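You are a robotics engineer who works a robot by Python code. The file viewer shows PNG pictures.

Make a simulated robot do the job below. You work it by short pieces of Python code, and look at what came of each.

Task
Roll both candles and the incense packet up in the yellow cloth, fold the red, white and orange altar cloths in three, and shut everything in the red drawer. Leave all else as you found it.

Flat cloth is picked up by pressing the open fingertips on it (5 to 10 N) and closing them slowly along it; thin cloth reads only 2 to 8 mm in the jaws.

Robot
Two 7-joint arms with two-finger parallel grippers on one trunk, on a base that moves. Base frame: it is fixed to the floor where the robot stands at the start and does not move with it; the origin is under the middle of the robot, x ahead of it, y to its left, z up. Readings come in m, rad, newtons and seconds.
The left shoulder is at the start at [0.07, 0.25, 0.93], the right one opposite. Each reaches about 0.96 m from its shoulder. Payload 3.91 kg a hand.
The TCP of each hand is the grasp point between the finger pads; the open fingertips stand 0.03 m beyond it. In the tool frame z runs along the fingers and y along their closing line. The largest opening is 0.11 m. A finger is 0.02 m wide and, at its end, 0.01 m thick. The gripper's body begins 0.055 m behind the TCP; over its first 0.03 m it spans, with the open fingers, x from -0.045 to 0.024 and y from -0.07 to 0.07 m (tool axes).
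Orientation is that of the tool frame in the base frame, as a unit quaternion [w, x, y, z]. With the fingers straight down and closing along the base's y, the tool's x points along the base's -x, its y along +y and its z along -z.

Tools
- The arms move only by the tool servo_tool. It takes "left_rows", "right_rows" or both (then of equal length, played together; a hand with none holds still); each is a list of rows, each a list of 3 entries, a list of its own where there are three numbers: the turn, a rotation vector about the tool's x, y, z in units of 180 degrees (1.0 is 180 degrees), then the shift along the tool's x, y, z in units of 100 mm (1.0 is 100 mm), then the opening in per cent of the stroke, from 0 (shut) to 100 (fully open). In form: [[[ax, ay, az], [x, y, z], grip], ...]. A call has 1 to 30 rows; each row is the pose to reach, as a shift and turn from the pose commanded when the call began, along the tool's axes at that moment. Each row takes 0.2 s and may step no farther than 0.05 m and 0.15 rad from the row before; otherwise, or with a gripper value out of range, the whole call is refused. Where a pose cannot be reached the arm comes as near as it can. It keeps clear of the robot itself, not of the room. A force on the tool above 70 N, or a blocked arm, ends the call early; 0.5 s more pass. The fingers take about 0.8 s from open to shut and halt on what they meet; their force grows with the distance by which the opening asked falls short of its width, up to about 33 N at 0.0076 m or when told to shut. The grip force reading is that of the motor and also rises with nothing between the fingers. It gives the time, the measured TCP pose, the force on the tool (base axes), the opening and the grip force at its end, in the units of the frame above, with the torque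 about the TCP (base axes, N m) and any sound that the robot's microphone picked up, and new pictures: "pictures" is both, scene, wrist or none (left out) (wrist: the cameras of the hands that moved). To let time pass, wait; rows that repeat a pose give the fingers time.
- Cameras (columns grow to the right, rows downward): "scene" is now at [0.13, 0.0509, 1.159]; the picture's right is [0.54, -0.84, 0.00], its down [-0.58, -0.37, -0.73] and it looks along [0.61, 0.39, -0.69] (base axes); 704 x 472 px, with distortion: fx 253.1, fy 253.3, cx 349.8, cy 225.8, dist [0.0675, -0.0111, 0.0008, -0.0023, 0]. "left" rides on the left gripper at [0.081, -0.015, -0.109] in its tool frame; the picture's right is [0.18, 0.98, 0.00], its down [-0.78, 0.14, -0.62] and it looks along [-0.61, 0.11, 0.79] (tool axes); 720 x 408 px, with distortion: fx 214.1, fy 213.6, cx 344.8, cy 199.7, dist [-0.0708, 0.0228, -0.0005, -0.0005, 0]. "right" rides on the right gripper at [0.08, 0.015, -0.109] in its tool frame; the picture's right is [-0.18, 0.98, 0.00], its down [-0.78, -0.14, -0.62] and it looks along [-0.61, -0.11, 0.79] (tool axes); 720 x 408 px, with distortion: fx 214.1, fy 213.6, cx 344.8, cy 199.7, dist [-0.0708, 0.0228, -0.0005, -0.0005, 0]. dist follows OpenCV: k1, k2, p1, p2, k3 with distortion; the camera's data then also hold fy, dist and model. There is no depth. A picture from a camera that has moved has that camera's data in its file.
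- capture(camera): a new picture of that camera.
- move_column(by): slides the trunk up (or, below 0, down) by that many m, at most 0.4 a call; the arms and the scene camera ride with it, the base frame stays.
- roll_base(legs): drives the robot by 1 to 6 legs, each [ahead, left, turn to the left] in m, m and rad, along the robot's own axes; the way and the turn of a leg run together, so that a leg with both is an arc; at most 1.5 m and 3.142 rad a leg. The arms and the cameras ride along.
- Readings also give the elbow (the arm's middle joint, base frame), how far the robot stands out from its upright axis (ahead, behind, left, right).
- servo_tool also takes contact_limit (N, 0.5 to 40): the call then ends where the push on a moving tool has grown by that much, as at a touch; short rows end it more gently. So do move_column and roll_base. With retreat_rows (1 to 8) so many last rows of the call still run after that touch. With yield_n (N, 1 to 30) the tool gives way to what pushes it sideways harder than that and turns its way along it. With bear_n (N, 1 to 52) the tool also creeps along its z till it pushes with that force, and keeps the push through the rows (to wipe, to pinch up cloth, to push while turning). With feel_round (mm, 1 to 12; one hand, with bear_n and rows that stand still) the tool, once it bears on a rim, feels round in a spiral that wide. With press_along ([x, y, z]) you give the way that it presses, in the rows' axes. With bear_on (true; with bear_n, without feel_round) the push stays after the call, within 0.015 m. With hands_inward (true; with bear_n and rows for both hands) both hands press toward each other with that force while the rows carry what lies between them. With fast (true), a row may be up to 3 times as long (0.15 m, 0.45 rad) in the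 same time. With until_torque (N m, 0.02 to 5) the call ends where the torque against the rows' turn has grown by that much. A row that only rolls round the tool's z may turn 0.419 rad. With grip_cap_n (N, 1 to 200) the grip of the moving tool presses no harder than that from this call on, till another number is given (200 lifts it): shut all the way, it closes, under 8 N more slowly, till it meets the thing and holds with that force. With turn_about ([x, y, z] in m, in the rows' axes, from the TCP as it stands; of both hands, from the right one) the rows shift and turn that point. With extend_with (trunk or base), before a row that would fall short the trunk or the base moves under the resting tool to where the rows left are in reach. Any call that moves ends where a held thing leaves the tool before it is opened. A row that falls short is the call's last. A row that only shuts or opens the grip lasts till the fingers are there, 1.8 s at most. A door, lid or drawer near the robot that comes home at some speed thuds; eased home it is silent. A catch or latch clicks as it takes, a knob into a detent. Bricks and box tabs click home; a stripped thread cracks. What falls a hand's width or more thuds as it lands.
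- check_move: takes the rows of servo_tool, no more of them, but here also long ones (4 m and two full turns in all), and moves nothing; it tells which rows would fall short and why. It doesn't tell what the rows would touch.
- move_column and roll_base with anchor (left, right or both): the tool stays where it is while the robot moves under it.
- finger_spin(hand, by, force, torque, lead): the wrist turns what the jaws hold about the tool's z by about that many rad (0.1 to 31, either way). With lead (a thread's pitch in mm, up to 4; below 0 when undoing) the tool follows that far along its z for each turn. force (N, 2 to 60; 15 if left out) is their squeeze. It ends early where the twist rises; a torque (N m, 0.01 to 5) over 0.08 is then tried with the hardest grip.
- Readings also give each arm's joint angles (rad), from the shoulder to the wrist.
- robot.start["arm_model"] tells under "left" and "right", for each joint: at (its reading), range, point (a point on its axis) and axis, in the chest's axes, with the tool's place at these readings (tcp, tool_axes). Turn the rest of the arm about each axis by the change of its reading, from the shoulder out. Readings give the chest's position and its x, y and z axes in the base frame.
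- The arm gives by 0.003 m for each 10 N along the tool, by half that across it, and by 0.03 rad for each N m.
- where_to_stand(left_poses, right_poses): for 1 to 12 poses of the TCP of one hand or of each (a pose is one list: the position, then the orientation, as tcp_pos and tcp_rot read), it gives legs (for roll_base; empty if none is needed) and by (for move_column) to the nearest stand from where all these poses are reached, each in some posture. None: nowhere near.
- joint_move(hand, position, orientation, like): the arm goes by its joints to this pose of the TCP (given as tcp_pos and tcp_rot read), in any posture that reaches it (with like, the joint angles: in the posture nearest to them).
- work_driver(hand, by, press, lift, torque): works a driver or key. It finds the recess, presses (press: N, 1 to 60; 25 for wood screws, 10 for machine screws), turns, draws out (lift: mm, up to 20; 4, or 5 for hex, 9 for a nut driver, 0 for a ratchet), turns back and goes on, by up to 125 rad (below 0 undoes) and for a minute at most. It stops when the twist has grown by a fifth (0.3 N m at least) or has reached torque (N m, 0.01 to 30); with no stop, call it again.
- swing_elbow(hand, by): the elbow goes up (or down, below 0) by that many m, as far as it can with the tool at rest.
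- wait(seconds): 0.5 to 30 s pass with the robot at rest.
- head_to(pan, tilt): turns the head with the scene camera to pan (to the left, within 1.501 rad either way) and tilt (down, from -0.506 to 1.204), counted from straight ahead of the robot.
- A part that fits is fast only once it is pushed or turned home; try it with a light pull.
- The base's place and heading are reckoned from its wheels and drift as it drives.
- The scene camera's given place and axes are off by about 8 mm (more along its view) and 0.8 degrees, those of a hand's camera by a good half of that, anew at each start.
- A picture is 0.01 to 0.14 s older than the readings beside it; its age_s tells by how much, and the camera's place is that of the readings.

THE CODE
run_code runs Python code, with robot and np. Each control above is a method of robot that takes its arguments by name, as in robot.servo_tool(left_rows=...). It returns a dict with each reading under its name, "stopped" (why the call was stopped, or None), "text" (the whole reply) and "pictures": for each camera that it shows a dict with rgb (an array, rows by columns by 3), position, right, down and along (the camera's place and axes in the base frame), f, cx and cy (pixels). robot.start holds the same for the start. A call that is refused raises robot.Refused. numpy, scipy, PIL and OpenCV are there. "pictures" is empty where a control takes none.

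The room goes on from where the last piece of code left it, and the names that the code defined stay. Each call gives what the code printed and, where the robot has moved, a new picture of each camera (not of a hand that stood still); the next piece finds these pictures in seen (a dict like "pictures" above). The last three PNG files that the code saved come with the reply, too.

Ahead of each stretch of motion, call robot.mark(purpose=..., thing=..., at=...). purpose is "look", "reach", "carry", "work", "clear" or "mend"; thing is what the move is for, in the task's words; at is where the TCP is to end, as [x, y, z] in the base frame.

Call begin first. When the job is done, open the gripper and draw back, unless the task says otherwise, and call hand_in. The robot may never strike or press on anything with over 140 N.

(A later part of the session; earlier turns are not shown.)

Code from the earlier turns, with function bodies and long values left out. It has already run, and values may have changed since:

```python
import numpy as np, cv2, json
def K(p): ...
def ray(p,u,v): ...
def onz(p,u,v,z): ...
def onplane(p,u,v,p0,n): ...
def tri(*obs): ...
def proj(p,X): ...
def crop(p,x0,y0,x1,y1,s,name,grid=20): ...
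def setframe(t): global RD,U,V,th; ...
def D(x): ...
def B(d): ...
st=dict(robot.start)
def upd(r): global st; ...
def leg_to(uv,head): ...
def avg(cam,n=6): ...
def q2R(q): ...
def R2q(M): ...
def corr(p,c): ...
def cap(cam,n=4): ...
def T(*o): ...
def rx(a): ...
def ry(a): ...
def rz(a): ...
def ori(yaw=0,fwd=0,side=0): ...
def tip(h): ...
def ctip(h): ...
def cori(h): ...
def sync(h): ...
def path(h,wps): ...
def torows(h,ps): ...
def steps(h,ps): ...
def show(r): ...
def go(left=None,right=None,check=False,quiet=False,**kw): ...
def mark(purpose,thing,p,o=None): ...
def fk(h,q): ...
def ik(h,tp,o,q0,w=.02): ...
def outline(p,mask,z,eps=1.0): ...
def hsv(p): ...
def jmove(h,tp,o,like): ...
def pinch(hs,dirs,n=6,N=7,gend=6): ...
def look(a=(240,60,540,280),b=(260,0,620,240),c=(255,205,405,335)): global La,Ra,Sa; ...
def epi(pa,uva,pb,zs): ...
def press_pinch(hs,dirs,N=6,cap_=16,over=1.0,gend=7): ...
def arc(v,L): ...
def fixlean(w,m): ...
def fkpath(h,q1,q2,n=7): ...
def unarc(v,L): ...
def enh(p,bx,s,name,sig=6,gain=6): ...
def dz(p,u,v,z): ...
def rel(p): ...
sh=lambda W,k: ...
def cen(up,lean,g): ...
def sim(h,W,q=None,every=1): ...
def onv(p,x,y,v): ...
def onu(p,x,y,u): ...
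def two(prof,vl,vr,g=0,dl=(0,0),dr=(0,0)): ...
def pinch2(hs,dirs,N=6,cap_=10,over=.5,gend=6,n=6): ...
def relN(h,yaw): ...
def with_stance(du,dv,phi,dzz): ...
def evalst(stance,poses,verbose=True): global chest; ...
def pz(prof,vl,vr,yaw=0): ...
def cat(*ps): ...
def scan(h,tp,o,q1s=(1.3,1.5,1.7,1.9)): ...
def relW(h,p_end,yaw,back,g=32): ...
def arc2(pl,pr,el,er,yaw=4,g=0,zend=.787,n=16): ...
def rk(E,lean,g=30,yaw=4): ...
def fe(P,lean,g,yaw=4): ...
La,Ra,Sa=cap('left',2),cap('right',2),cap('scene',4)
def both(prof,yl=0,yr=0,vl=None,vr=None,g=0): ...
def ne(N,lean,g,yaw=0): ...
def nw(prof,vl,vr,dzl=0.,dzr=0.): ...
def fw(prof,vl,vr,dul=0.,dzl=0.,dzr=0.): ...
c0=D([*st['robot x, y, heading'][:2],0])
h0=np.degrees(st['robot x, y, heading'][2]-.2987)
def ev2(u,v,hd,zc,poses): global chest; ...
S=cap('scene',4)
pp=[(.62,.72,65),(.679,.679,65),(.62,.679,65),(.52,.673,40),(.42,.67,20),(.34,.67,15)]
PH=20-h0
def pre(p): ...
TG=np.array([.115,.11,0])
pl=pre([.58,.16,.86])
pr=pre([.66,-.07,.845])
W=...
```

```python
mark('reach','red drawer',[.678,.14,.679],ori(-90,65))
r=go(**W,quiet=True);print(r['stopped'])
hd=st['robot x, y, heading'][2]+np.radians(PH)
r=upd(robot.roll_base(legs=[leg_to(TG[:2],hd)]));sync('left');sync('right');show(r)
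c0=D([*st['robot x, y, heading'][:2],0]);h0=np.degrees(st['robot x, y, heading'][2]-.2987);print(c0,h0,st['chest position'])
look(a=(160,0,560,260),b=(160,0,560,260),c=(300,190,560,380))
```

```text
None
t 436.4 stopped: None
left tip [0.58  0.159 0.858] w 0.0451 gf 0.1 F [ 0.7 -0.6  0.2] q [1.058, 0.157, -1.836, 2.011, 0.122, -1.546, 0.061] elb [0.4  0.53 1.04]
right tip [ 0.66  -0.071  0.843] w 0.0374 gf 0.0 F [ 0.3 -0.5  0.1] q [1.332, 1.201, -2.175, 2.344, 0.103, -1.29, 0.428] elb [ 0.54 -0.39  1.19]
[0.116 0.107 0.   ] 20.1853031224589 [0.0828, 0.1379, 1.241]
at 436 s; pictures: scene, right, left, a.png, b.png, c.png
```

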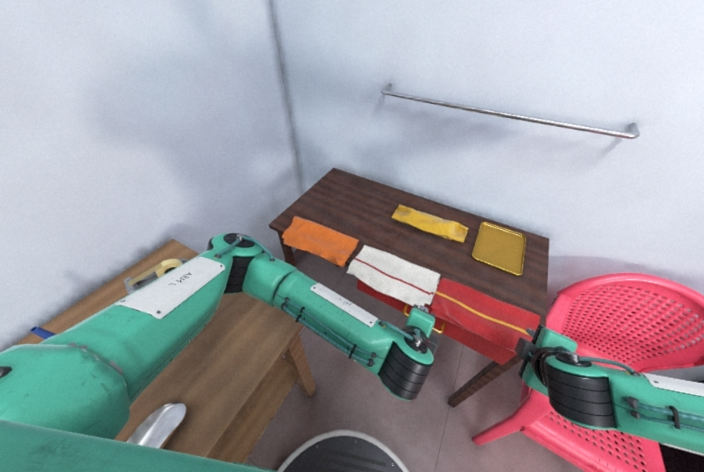

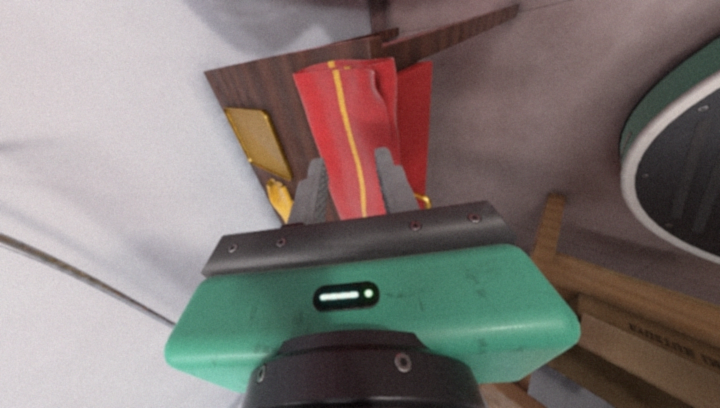

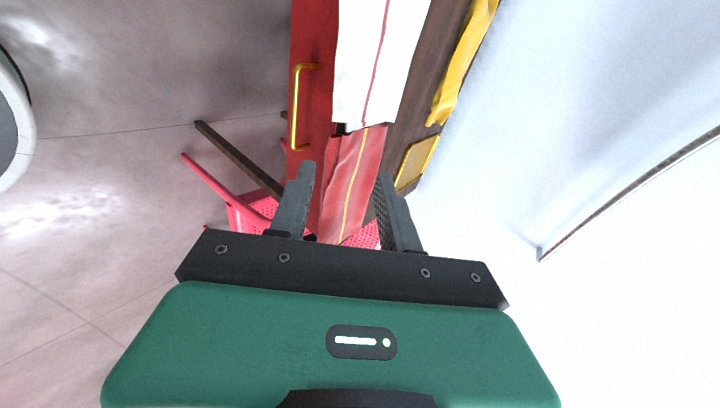

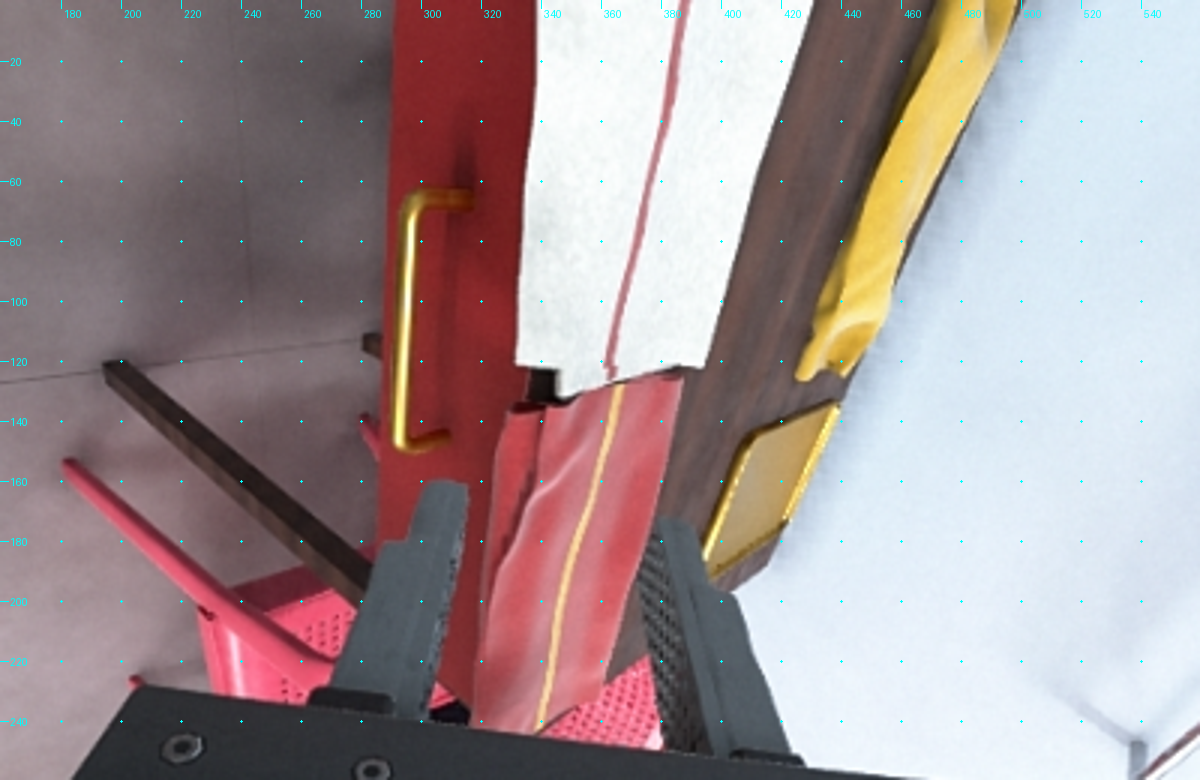

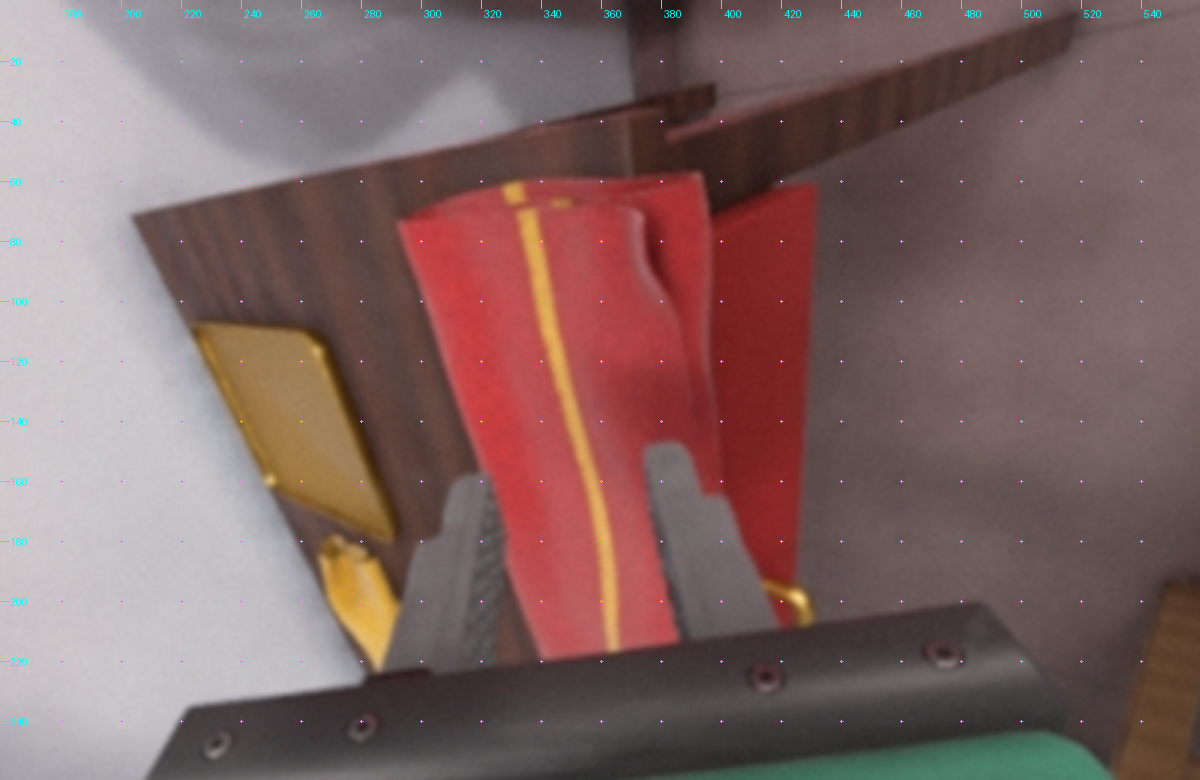

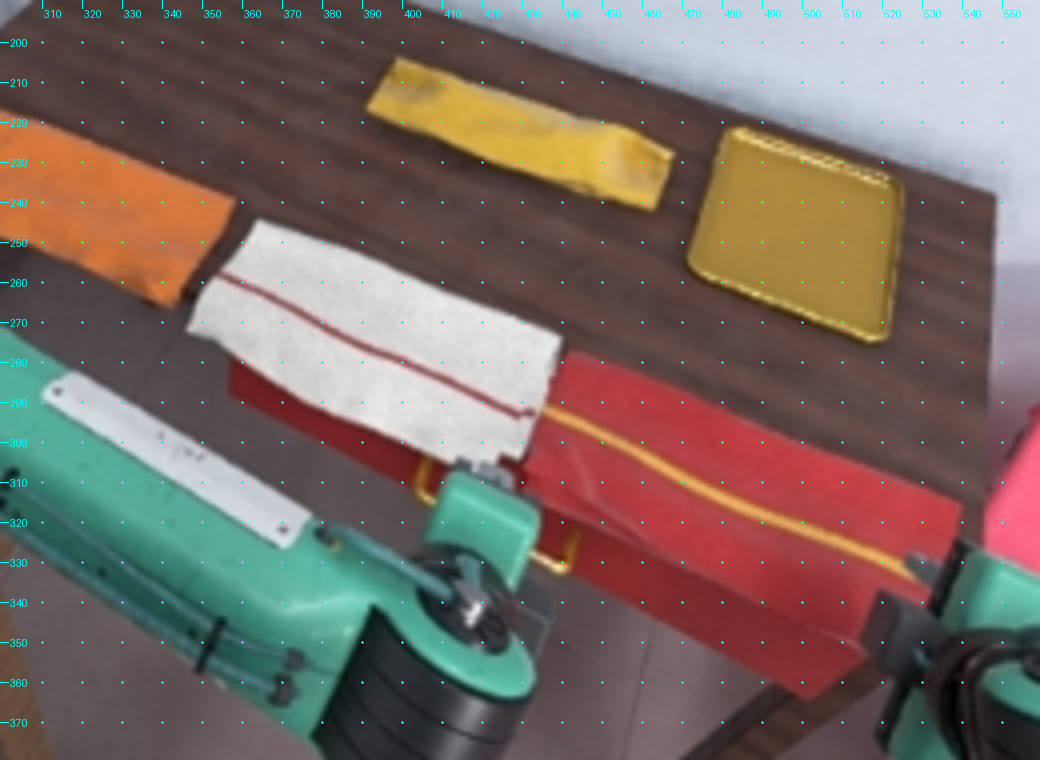

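```python
print('bar L',T((Sa,404.5,312.5),(La,296,67)),'bar R',T((Sa,439.5,331),(La,293.5,147.5)),T((Ra,426,198),(La,293.5,147.5)))
print('foot R',T((Sa,443,323),(La,308,145)),T((Ra,413,194),(La,308,145)))
print('front corner',T((Sa,502,364),(Ra,431,61)))
print('red apex L',T((Sa,426.5,313),(La,330,136)),'R',T((Sa,516,352),(Ra,392,57)))
print('red F',T((Sa,441,277),(La,387,126)),T((Sa,540,316),(Ra,293,74)))
print('white',T((Sa,439.5,274),(La,395,121)),dz(La,331,121,.762),dz(Sa,346,272,.76),dz(Sa,363.5,244.5,.777))
print('desk',dz(Ra,369,38,.76),dz(Ra,204,71,.76),dz(Sa,548.5,238,.76))
crop(La,280,50,400,250,5,'a.png',10);crop(Ra,280,40,440,220,6,'b.png',10);crop(Sa,400,265,550,370,8,'c.png',10)
```

```text
bar L (array([0.666, 0.201, 0.684]), [0.0017, 0.0017]) bar R (array([0.665, 0.089, 0.687]), [0.0022, 0.0022]) (array([0.668, 0.088, 0.684]), [0.0019, 0.0019])
foot R (array([0.695, 0.087, 0.687]), [0.0025, 0.0025]) (array([0.692, 0.088, 0.686]), [0.0044, 0.0044])
front corner (array([ 0.692, -0.1  ,  0.63 ]), [0.0004, 0.0004])
red apex L (array([0.649, 0.144, 0.775]), [0.002, 0.002]) R (array([ 0.722, -0.115,  0.676]), [0.0002, 0.0002])
red F (array([0.786, 0.14 , 0.774]), [0.0, 0.0]) (array([ 0.795, -0.124,  0.778]), [0.0017, 0.0017])
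white (array([0.789, 0.149, 0.783]), [0.0021, 0.0021]) [0.663 0.158 0.762] [0.659 0.413 0.76 ] [0.778 0.412 0.777]
desk [ 0.691 -0.143  0.76 ] [ 1.147 -0.145  0.76 ] [ 1.157 -0.146  0.76 ]
at 436 s; pictures: a.png, b.png, c.png
```

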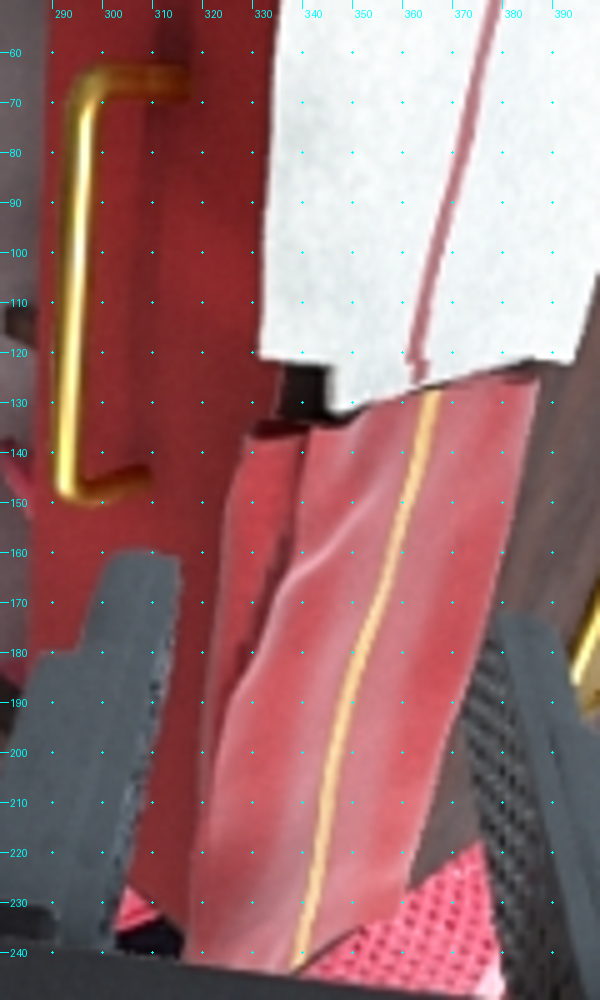

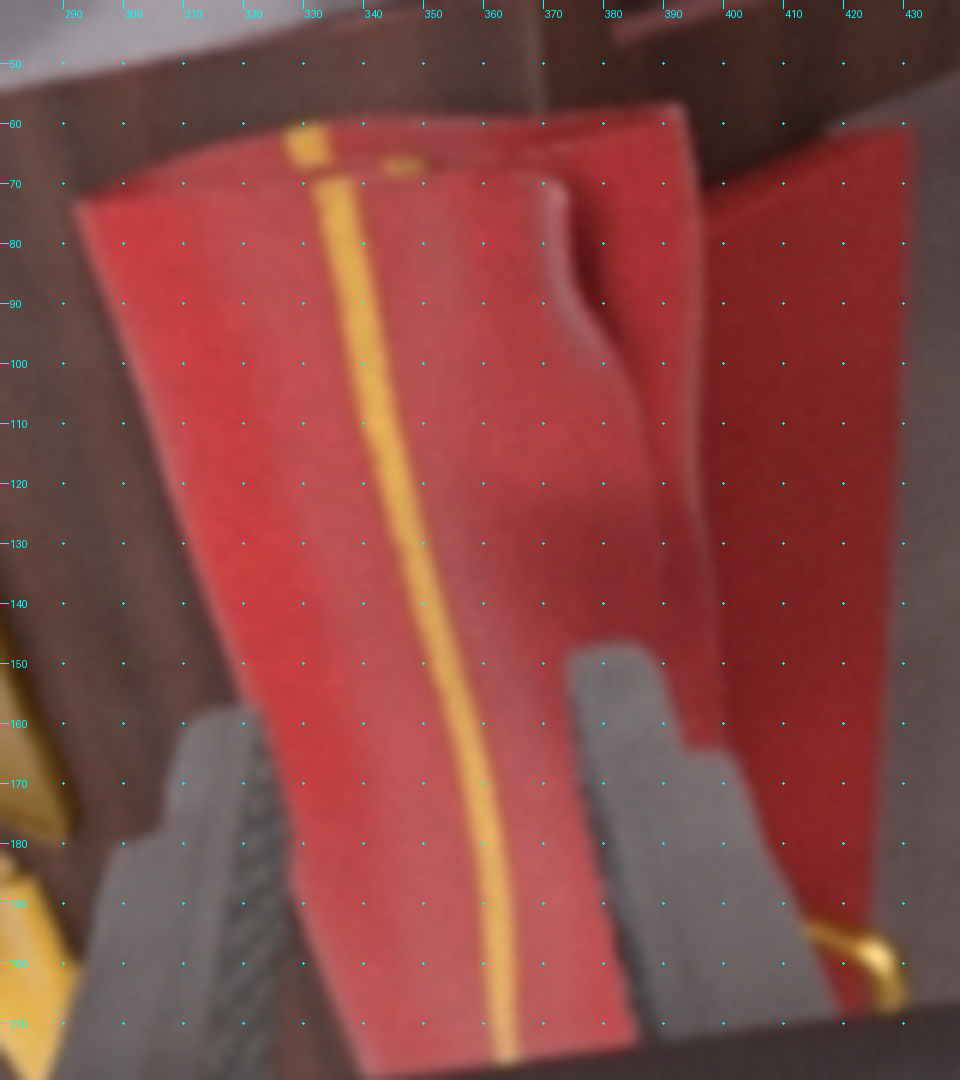

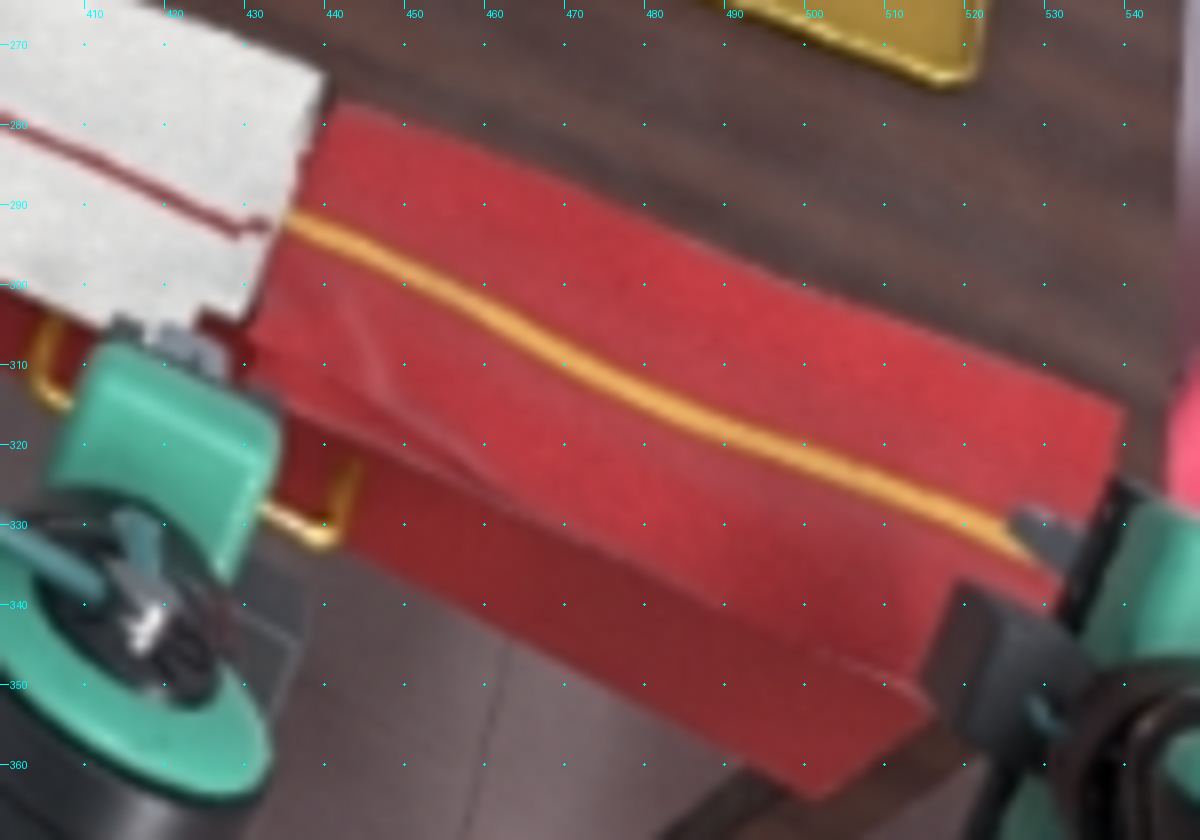

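```python
oH=ori(-90,70);bar=np.array([.665,.145,.685]);fz=oH[:,2]
W=[(5,[.585,.15,.76],ori(-90,60),34),(10,bar-fz*.03,oH,32)]
sim('left',W,every=5)
r=go(left=W)
La2=cap('left');crop(La2,260,40,440,250,5,'a.png',10)
```

```text
l 5 [0.585 0.15  0.76 ] [ 0.912  0.12  -2.02   1.76  -0.278 -1.419  0.254] 0.0 elb [0.378 0.5   0.991] wr [0.394 0.15  0.87 ]
l 10 [0.637 0.145 0.695] [ 0.827  0.02  -2.083  1.39  -0.512 -1.281  0.452] 0.0 elb [0.37  0.455 0.964] wr [0.43  0.145 0.77 ]
t 438.6 stopped: None
left tip [0.637 0.145 0.695] w 0.034 gf 0.0 F [ 0.9 -0.7 -0.1] q [0.822, 0.021, -2.073, 1.395, -0.513, -1.288, 0.436] elb [0.37 0.46 0.96]
right tip [ 0.661 -0.071  0.843] w 0.0374 gf 0.1 F [-0.2 -0.2  0.3] q [1.332, 1.201, -2.175, 2.344, 0.105, -1.29, 0.428] elb [ 0.54 -0.39  1.19]
  > left joints allow a turn about the tool's z of: [3.84, -3.316]
at 439 s; pictures: scene, left, a.png
```

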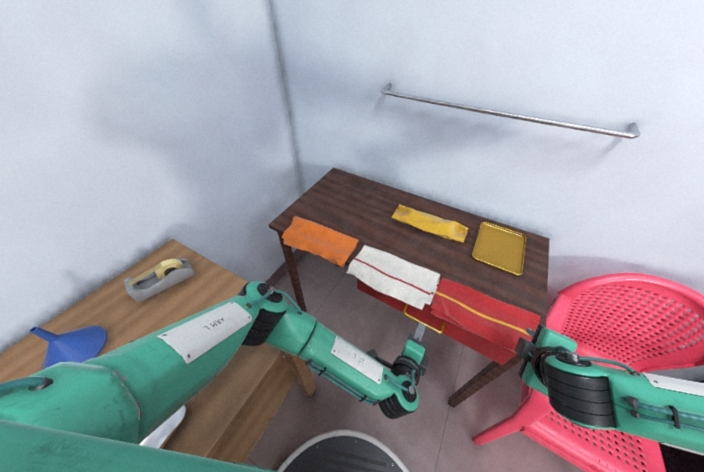

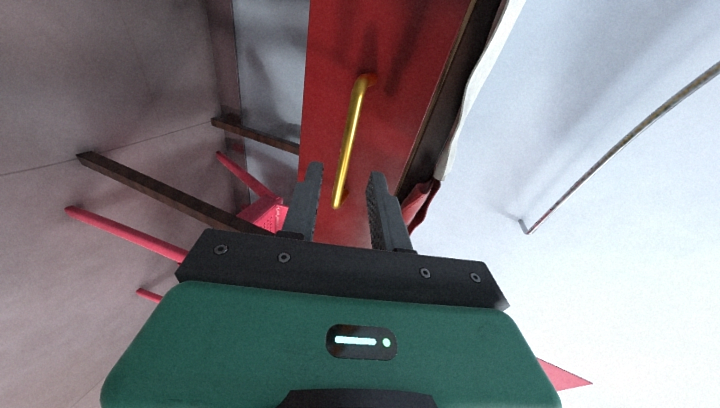

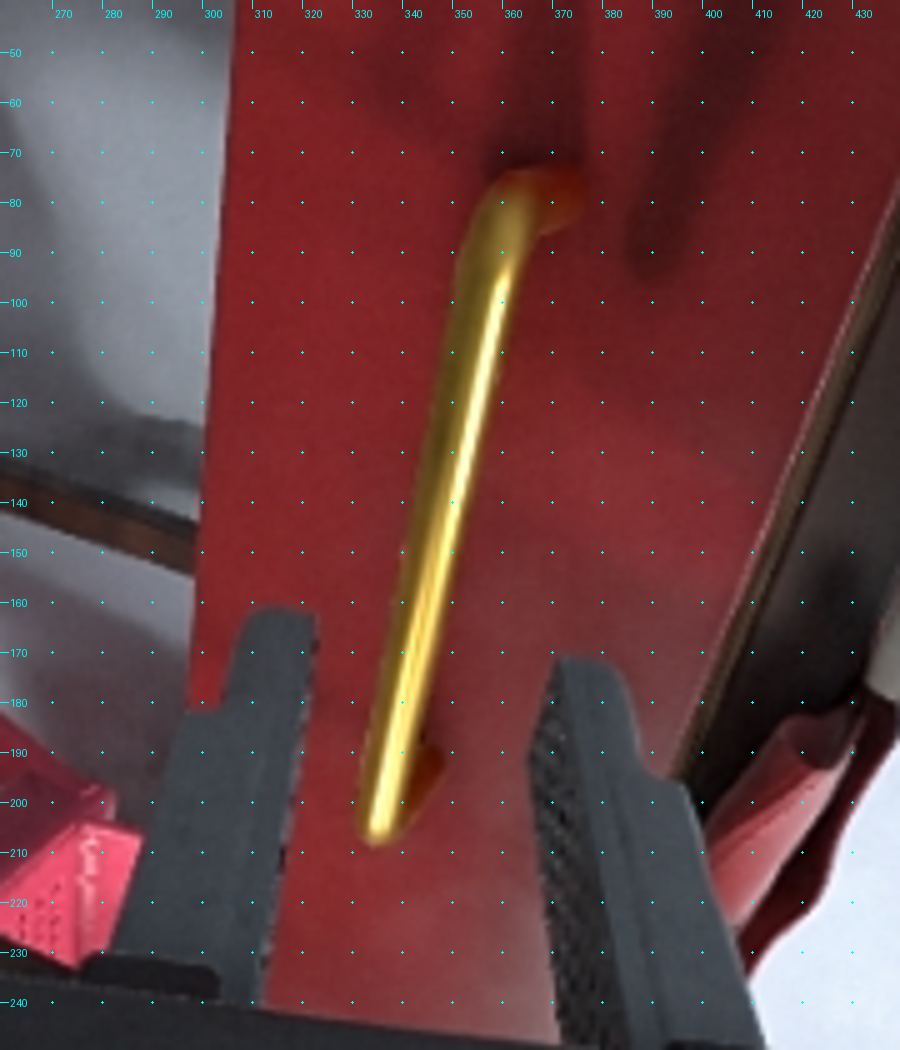

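```python
a=T((La,296,67),(La2,359,83));b=T((La,293.5,147.5),(La2,335,205));print(a,b,'foot',T((La,316,65),(La2,371,79)))
print('top edge',onu(La2,425,110,.694),onu(La2,397,190,.694),'bottom',onu(La2,303,80,.694))
```

```text
(array([0.667, 0.203, 0.685]), [0.0003, 0.0003]) (array([0.669, 0.088, 0.684]), [0.0003, 0.0003]) foot (array([0.701, 0.205, 0.685]), [0.0014, 0.0014])
top edge [0.694 0.193 0.736] [0.694 0.114 0.738] bottom [0.694 0.191 0.626]
at 439 s; pictures: none, as the robot has not moved
```

```python
bar=np.array([.667,.145,.6845])
r=go(left=[(4,bar+fz*.012,oH,30),(5,None,None,30),(8,None,None,0),(9,None,None,0)],grip_cap_n=25)
mark('work','red drawer',bar+fz*.012-[.30,0,0],ori(-90,20))
p=ctip('left')
r=go(left=[(7,p-[.07,0,0],None,0)],yield_n=8)
print(r['text'][-900:])
```

```text
t 441.7 stopped: None
left tip [0.678 0.146 0.679] w 0.0096 gf 20.3 F [-0.1  0.9  0. ] q [0.827, -0.03, -2.059, 1.241, -0.499, -1.18, 0.476] elb [0.38 0.44 0.96]
right tip [ 0.661 -0.071  0.843] w 0.0374 gf 0.1 F [-0.3 -0.2  0.3] q [1.332, 1.201, -2.175, 2.344, 0.105, -1.29, 0.428] elb [ 0.54 -0.39  1.19]
  > left joints allow a turn about the tool's z of: [3.84, -3.142]
t 443.8 stopped: None
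left tip [0.61  0.146 0.679] w 0.01 gf 20.4 F [ 3.6 -0.4  0.2] q [0.77, 0.042, -2.084, 1.407, -0.569, -1.312, 0.447] elb [0.35 0.46 0.95]
right tip [ 0.661 -0.071  0.842] w 0.0374 gf 0.0 F [-0.3 -0.1  0.3] q [1.332, 1.201, -2.175, 2.344, 0.105, -1.29, 0.428] elb [ 0.54 -0.39  1.19]
  > left joints allow a turn about the tool's z of: [3.84, -3.316]
 [0.339, 0.487, 0.66, 0.461]
left_force: [3.6, 0.7, 0.2]
left_ft_torque: [-0.09, 0.15, 0.27]
left_grip_width: 0.01
left_finger_force: 20.4
left_joint angles: [0.77, 0.042, -2.084, 1.407, -0.569, -1.312, 0.447]
left_elbow: [0.2, 0.5431, 0.9469]
right_tcp_pos: [0.6341, 0.1203, 0.8649]
right_tcp_rot: [-0.289, 0.753, -0.554, 0.207]
right_force: [-0.3, -0.2, 0.3]
right_ft_torque: [0.03, 0.0, 0.02]
right_grip_width: 0.0374
right_finger_force: 0.0
right_joint angles: [1.332, 1.201, -2.175, 2.344, 0.105, -1.29, 0.428]
right_elbow: [0.631, -0.218, 1.192]
left joints allow a turn about the tool's z of: [3.84, -3.316]
trunk travel left (down, up): [-0.676, 0.264]
robot x, y, heading: [0.0798, 0.1361, 0.651]
stands out: [0.48, 0.29, 0.32, 0.7]
chest position: [0.0844, 0.138, 1.2407]
chest axes: [[0.795, 0.6066, -0.0034], [-0.6066, 0.795, 0.0018], [0.0038, 0.0006, 1.0]]
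head pan, tilt: [0.152, 0.798]
at 444 s; pictures: scene, left
```

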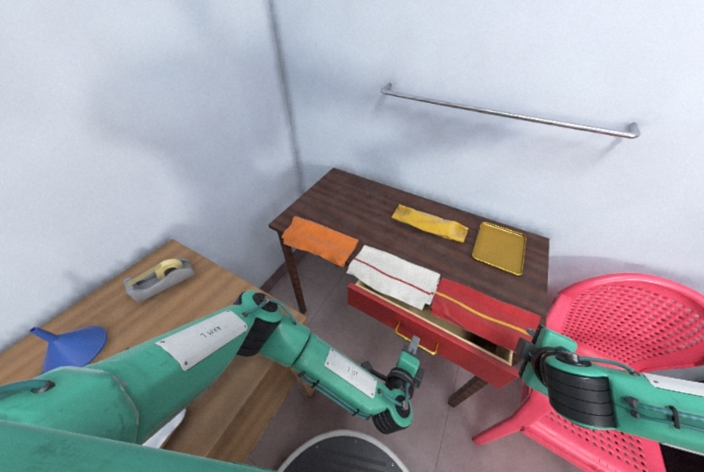

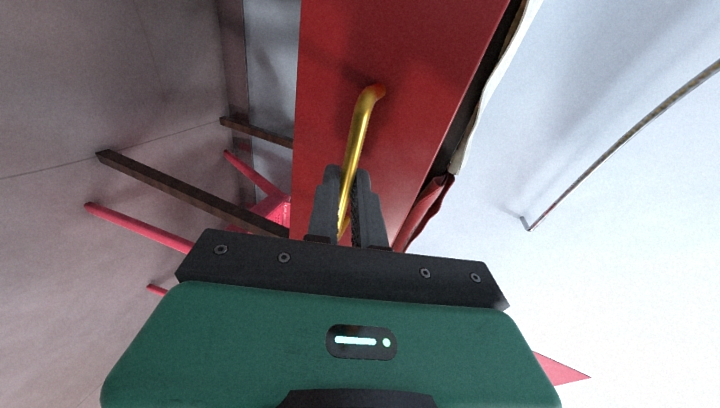

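```python
b0=ctip('left')-cori('left')[:,2]*.012;print(b0)
def hp(u,l): o=ori(-90,l);return np.array([u,b0[1],b0[2]])+o[:,2]*.012,o
W=[(k,*hp(u,l),0) for k,u,l in((3,.577,65),(7,.522,54),(12,.46,42))]
sim('left',W,every=6)
r=go(left=W)
Sa=cap('scene');crop(Sa,300,230,560,440,4,'c.png',20)
```

```text
[0.599 0.146 0.683]
l 6 [0.546 0.146 0.676] [ 0.772  0.11  -2.068  1.617 -0.363 -1.352  0.315] 0.0 elb [0.344 0.483 0.949] wr [0.362 0.146 0.797]
l 12 [0.468 0.146 0.674] [ 0.752  0.162 -2.052  1.801 -0.139 -1.424  0.212] 0.0 elb [0.33  0.5   0.945] wr [0.321 0.146 0.837]
t 446.6 stopped: None
left tip [0.468 0.146 0.675] w 0.01 gf 21.1 F [ 3.7  1.6 -1.7] q [0.738, 0.166, -2.04, 1.805, -0.155, -1.431, 0.202] elb [0.32 0.5  0.94]
right tip [ 0.661 -0.071  0.843] w 0.0374 gf 0.2 F [-0.3 -0.1  0.3] q [1.332, 1.201, -2.175, 2.342, 0.105, -1.288, 0.428] elb [ 0.54 -0.39  1.19]
  > left joints allow a turn about the tool's z of: [3.84, -4.189]
at 447 s; pictures: scene, left, c.png
```

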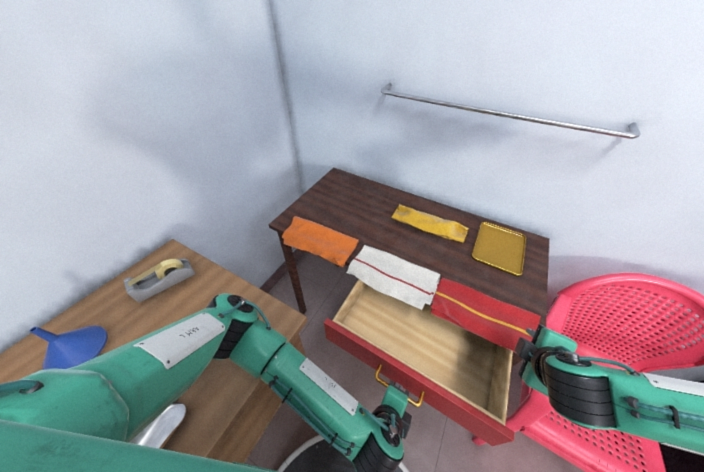

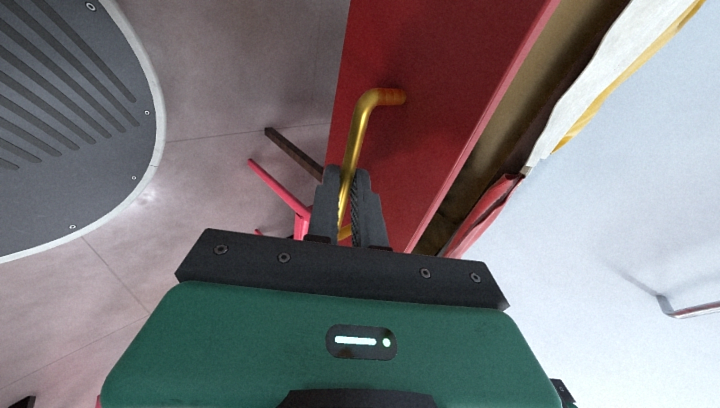

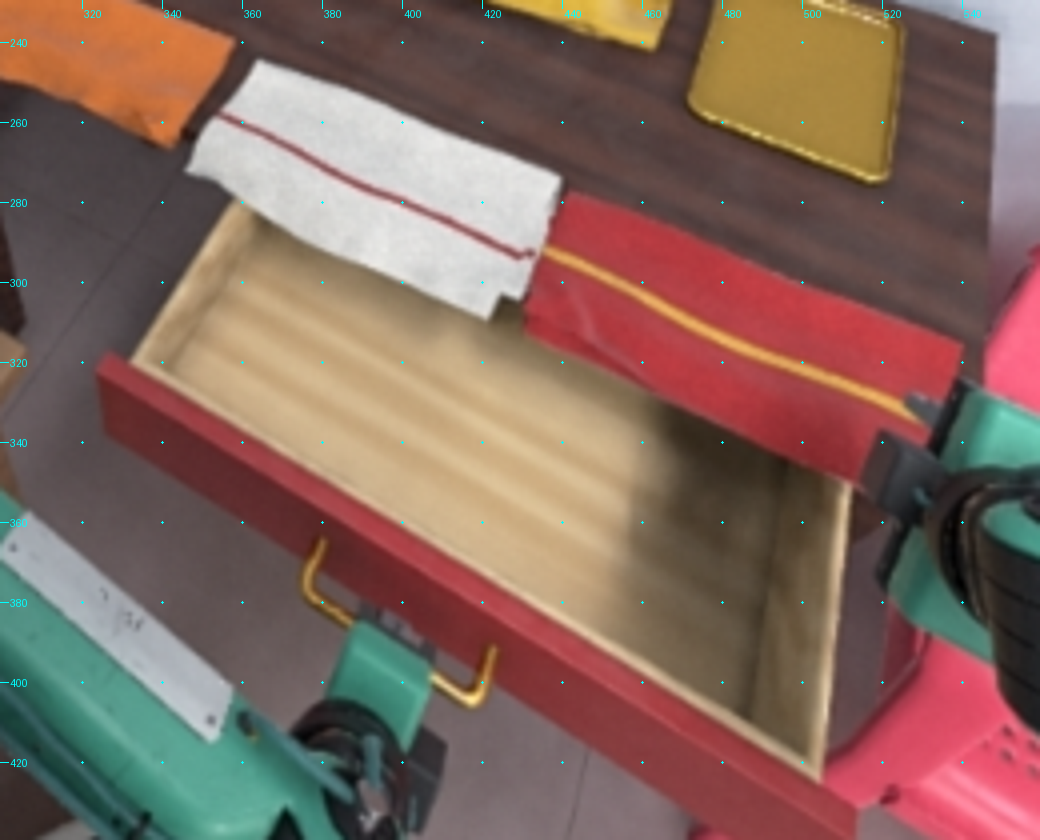

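```python
W=[(k,*hp(u,l),0) for k,u,l in((11,.405,36),(22,.35,30))]
sim('left',W,every=11)
r=go(left=W,contact_limit=7)
Sa=cap('scene');crop(Sa,280,230,560,472,4,'c.png',20);print(tip('left')-cori('left')[:,2]*.012)
```

```text
l 11 [0.412 0.146 0.673] [ 0.701  0.192 -2.057  1.891 -0.093 -1.489  0.188] 0.0 elb [0.31  0.506 0.933] wr [0.283 0.146 0.851]
l 22 [0.356 0.146 0.672] [ 0.654  0.213 -2.078  1.965 -0.049 -1.548  0.188] 0.0 elb [0.292 0.508 0.923] wr [0.246 0.146 0.863]
t 451.6 stopped: stopped in row 20 (left hand): the force on the tool changed by as much as was asked; the commanded pose now lies on the row's line, as far along as the tool got
left tip [0.372 0.146 0.674] w 0.0096 gf 20.6 F [2.4 0.7 1.4] q [0.67, 0.202, -2.084, 1.948, -0.077, -1.541, 0.204] elb [0.3  0.51 0.93]
right tip [ 0.661 -0.071  0.843] w 0.0374 gf 0.0 F [-0.  -0.7  0.4] q [1.332, 1.199, -2.175, 2.34, 0.105, -1.288, 0.428] elb [ 0.54 -0.39  1.19]
  > left joints allow a turn about the tool's z of: [3.84, -4.189]
  > stopped in row 20 (left hand): the force on the tool changed by as much as was asked; the commanded pose now lies on the row's line, as far along as the tool got
[0.365 0.146 0.684]
at 452 s; pictures: scene, left, c.png
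```

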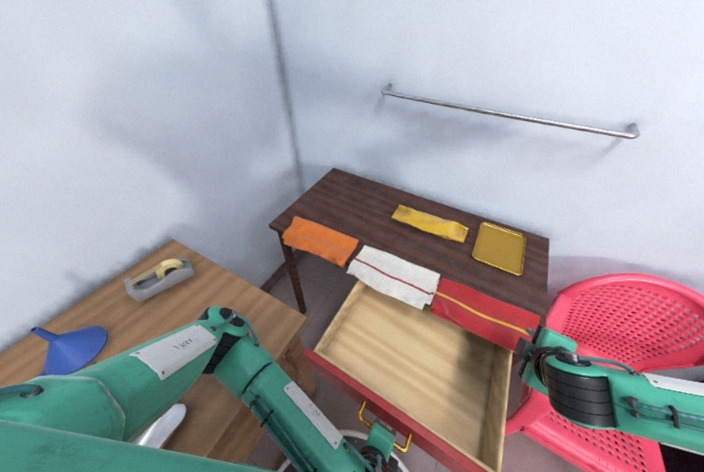

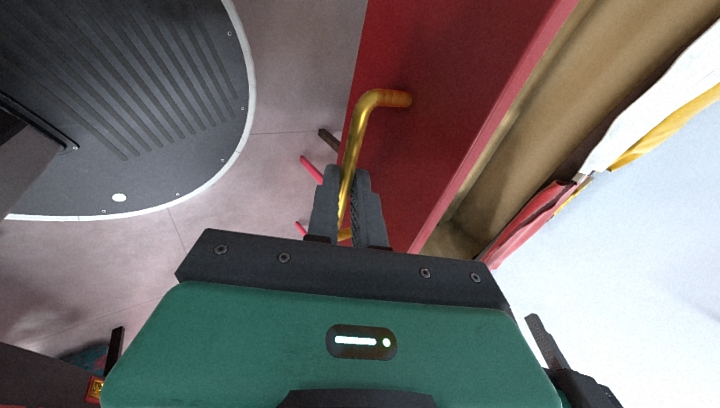

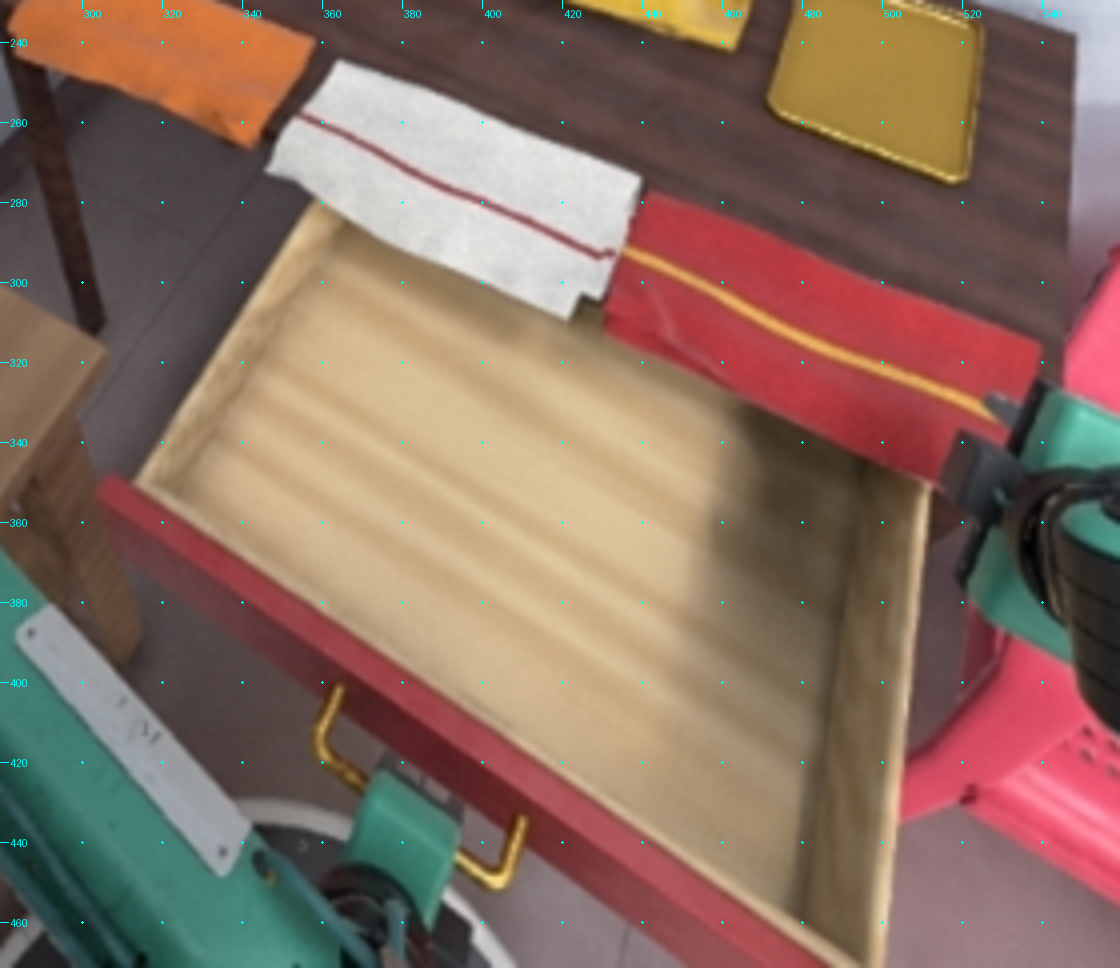

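```python
for z in(.63,.64,.65,.66): print('floor',z,dz(Sa,327,350,z),dz(Sa,364,289,z),dz(Sa,481,455,z),dz(Sa,494.5,350,z))
for z in(.70,.72,.735): print('top',z,dz(Sa,313.5,349.5,z),dz(Sa,357,280,z),dz(Sa,501,465,z),dz(Sa,512,352,z),'front in',dz(Sa,340,364.5,z),dz(Sa,470,451.5,z))
print('panel',dz(Sa,303.5,353,.737),dz(Sa,307,348,.737),dz(Sa,450,445,.737))
Ra=cap('right');crop(Ra,300,0,660,260,3,'b.png',20)
```

```text
floor 0.63 [0.463 0.366 0.63 ] [0.704 0.363 0.63 ] [ 0.457 -0.079  0.63 ] [ 0.723 -0.076  0.63 ]
floor 0.64 [0.46  0.364 0.64 ] [0.698 0.361 0.64 ] [ 0.454 -0.076  0.64 ] [ 0.717 -0.073  0.64 ]
floor 0.65 [0.458 0.361 0.65 ] [0.693 0.358 0.65 ] [ 0.452 -0.073  0.65 ] [ 0.711 -0.07   0.65 ]
floor 0.66 [0.455 0.359 0.66 ] [0.688 0.356 0.66 ] [ 0.45 -0.07  0.66] [ 0.706 -0.068  0.66 ]
top 0.7 [0.428 0.384 0.7  ] [0.685 0.384 0.7  ] [ 0.446 -0.096  0.7  ] [ 0.703 -0.097  0.7  ] front in [0.432 0.299 0.7  ] [ 0.433 -0.036  0.7  ]
top 0.72 [0.423 0.378 0.72 ] [0.673 0.379 0.72 ] [ 0.441 -0.089  0.72 ] [ 0.691 -0.09   0.72 ] front in [0.428 0.296 0.72 ] [ 0.428 -0.03   0.72 ]
top 0.735 [0.42  0.374 0.735] [0.665 0.375 0.735] [ 0.437 -0.084  0.735] [ 0.682 -0.085  0.735] front in [0.424 0.293 0.735] [ 0.425 -0.026  0.735]
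panel [0.399 0.392 0.737] [0.414 0.391 0.737] [0.413 0.012 0.737]
at 452 s; pictures: b.png
```

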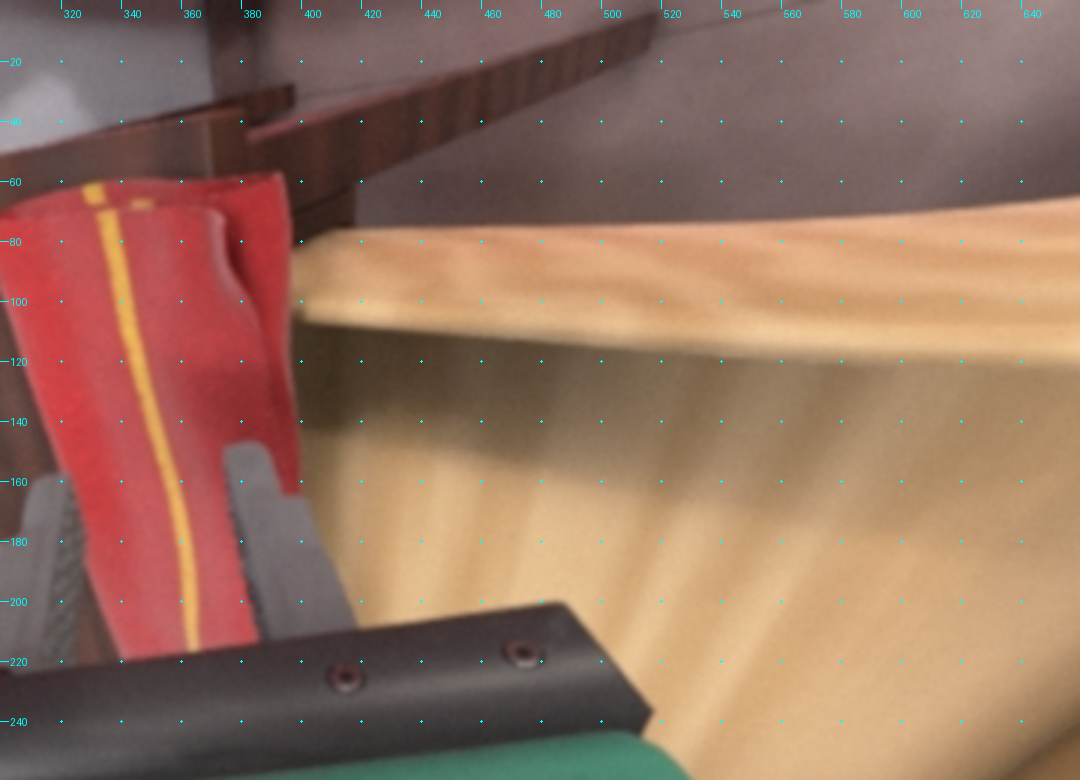

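```python
o=cori('left');p=ctip('left')
LC=55
mark('reach','red cloth',[.688,.118,.765],ori(-90,LC))
WL=[(2,p,o,30),(5,p-o[:,2]*.045,o,34),(9,[.365,.14,.79],ori(-90,36),40),(14,[.49,.128,.805],ori(-90,47),55),(20,[.625,.118,.765],ori(-90,LC),62)]
WR=[(9,None,None,37),(14,[.625,-.085,.815],ori(90,48),50),(20,[.625,-.098,.765],ori(90,LC),62)]
sim('left',WL,every=5);sim('right',WR,every=5)
go(left=WL,right=WR,check=True)
```

```text
l 5 [0.348 0.146 0.712] [ 0.67   0.212 -2.088  2.072 -0.082 -1.653  0.199] 0.0 elb [0.296 0.51  0.927] wr [0.229 0.147 0.898]
l 10 [0.379 0.138 0.795] [ 0.745  0.157 -2.018  2.207 -0.064 -1.82   0.142] 0.0 elb [0.329 0.498 0.944] wr [0.243 0.138 0.968]
l 15 [0.516 0.126 0.802] [ 0.878  0.114 -1.919  1.983 -0.066 -1.605  0.1  ] 0.0 elb [0.372 0.494 0.982] wr [0.352 0.126 0.948]
l 20 [0.625 0.118 0.765] [ 0.905  0.044 -1.901  1.653 -0.132 -1.346  0.131] 0.0 elb [0.389 0.471 0.99 ] wr [0.445 0.118 0.891]
r 5 [ 0.66  -0.071  0.843] [ 1.332  1.192 -2.174  2.339  0.11  -1.294  0.427] 0.0 elb [ 0.543 -0.395  1.19 ] wr [ 0.514 -0.074  1.007]
r 10 [ 0.657 -0.072  0.841] [ 1.313  1.187 -2.181  2.344  0.067 -1.317  0.45 ] 0.0 elb [ 0.543 -0.394  1.186] wr [ 0.506 -0.074  1.002]
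r 15 [ 0.625 -0.088  0.807] [ 1.154  1.14  -2.247  2.317 -0.212 -1.438  0.605] 0.0 elb [ 0.544 -0.385  1.154] wr [ 0.459 -0.088  0.951]
r 20 [ 0.625 -0.098  0.765] [ 1.037  1.065 -2.275  2.186 -0.382 -1.494  0.728] 0.0 elb [ 0.55  -0.367  1.123] wr [ 0.445 -0.098  0.891]
left steps 0.031 0.038
right steps 0.013 0.022
every row is in reach
at 452 s; pictures: scene
```

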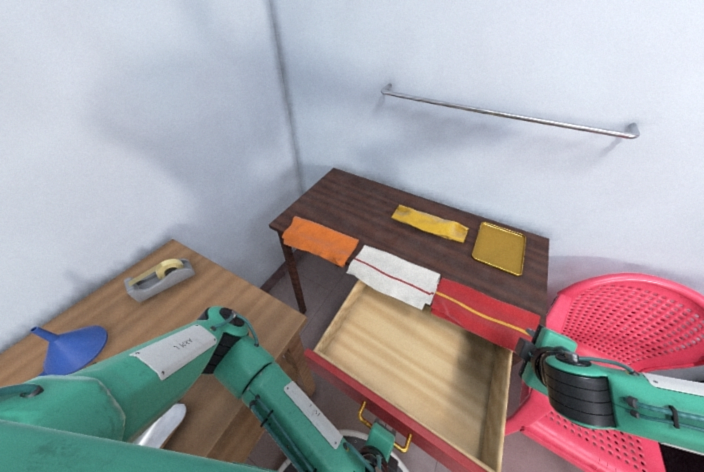

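```python
r=go(left=WL,right=WR,grip_cap_n=200)
look(a=(260,20,500,250),b=(220,20,460,240),c=(400,265,560,385))
```

```text
t 456.4 stopped: None
left tip [0.625 0.115 0.761] w 0.0622 gf 0.0 F [ 0.9 -0.8  0.2] q [0.897, 0.037, -1.899, 1.642, -0.126, -1.344, 0.119] elb [0.39 0.47 0.99]
right tip [ 0.625 -0.098  0.764] w 0.0625 gf 0.2 F [-0.2 -0.8  0.4] q [0.944, 1.101, -2.166, 2.185, -0.414, -1.468, 0.684] elb [ 0.53 -0.38  1.12]
  > left joints allow a turn about the tool's z of: [3.84, -3.316]
  > right joints allow a turn about the tool's z of: [2.618, -3.84]
at 456 s; pictures: scene, right, left, a.png, b.png, c.png
```

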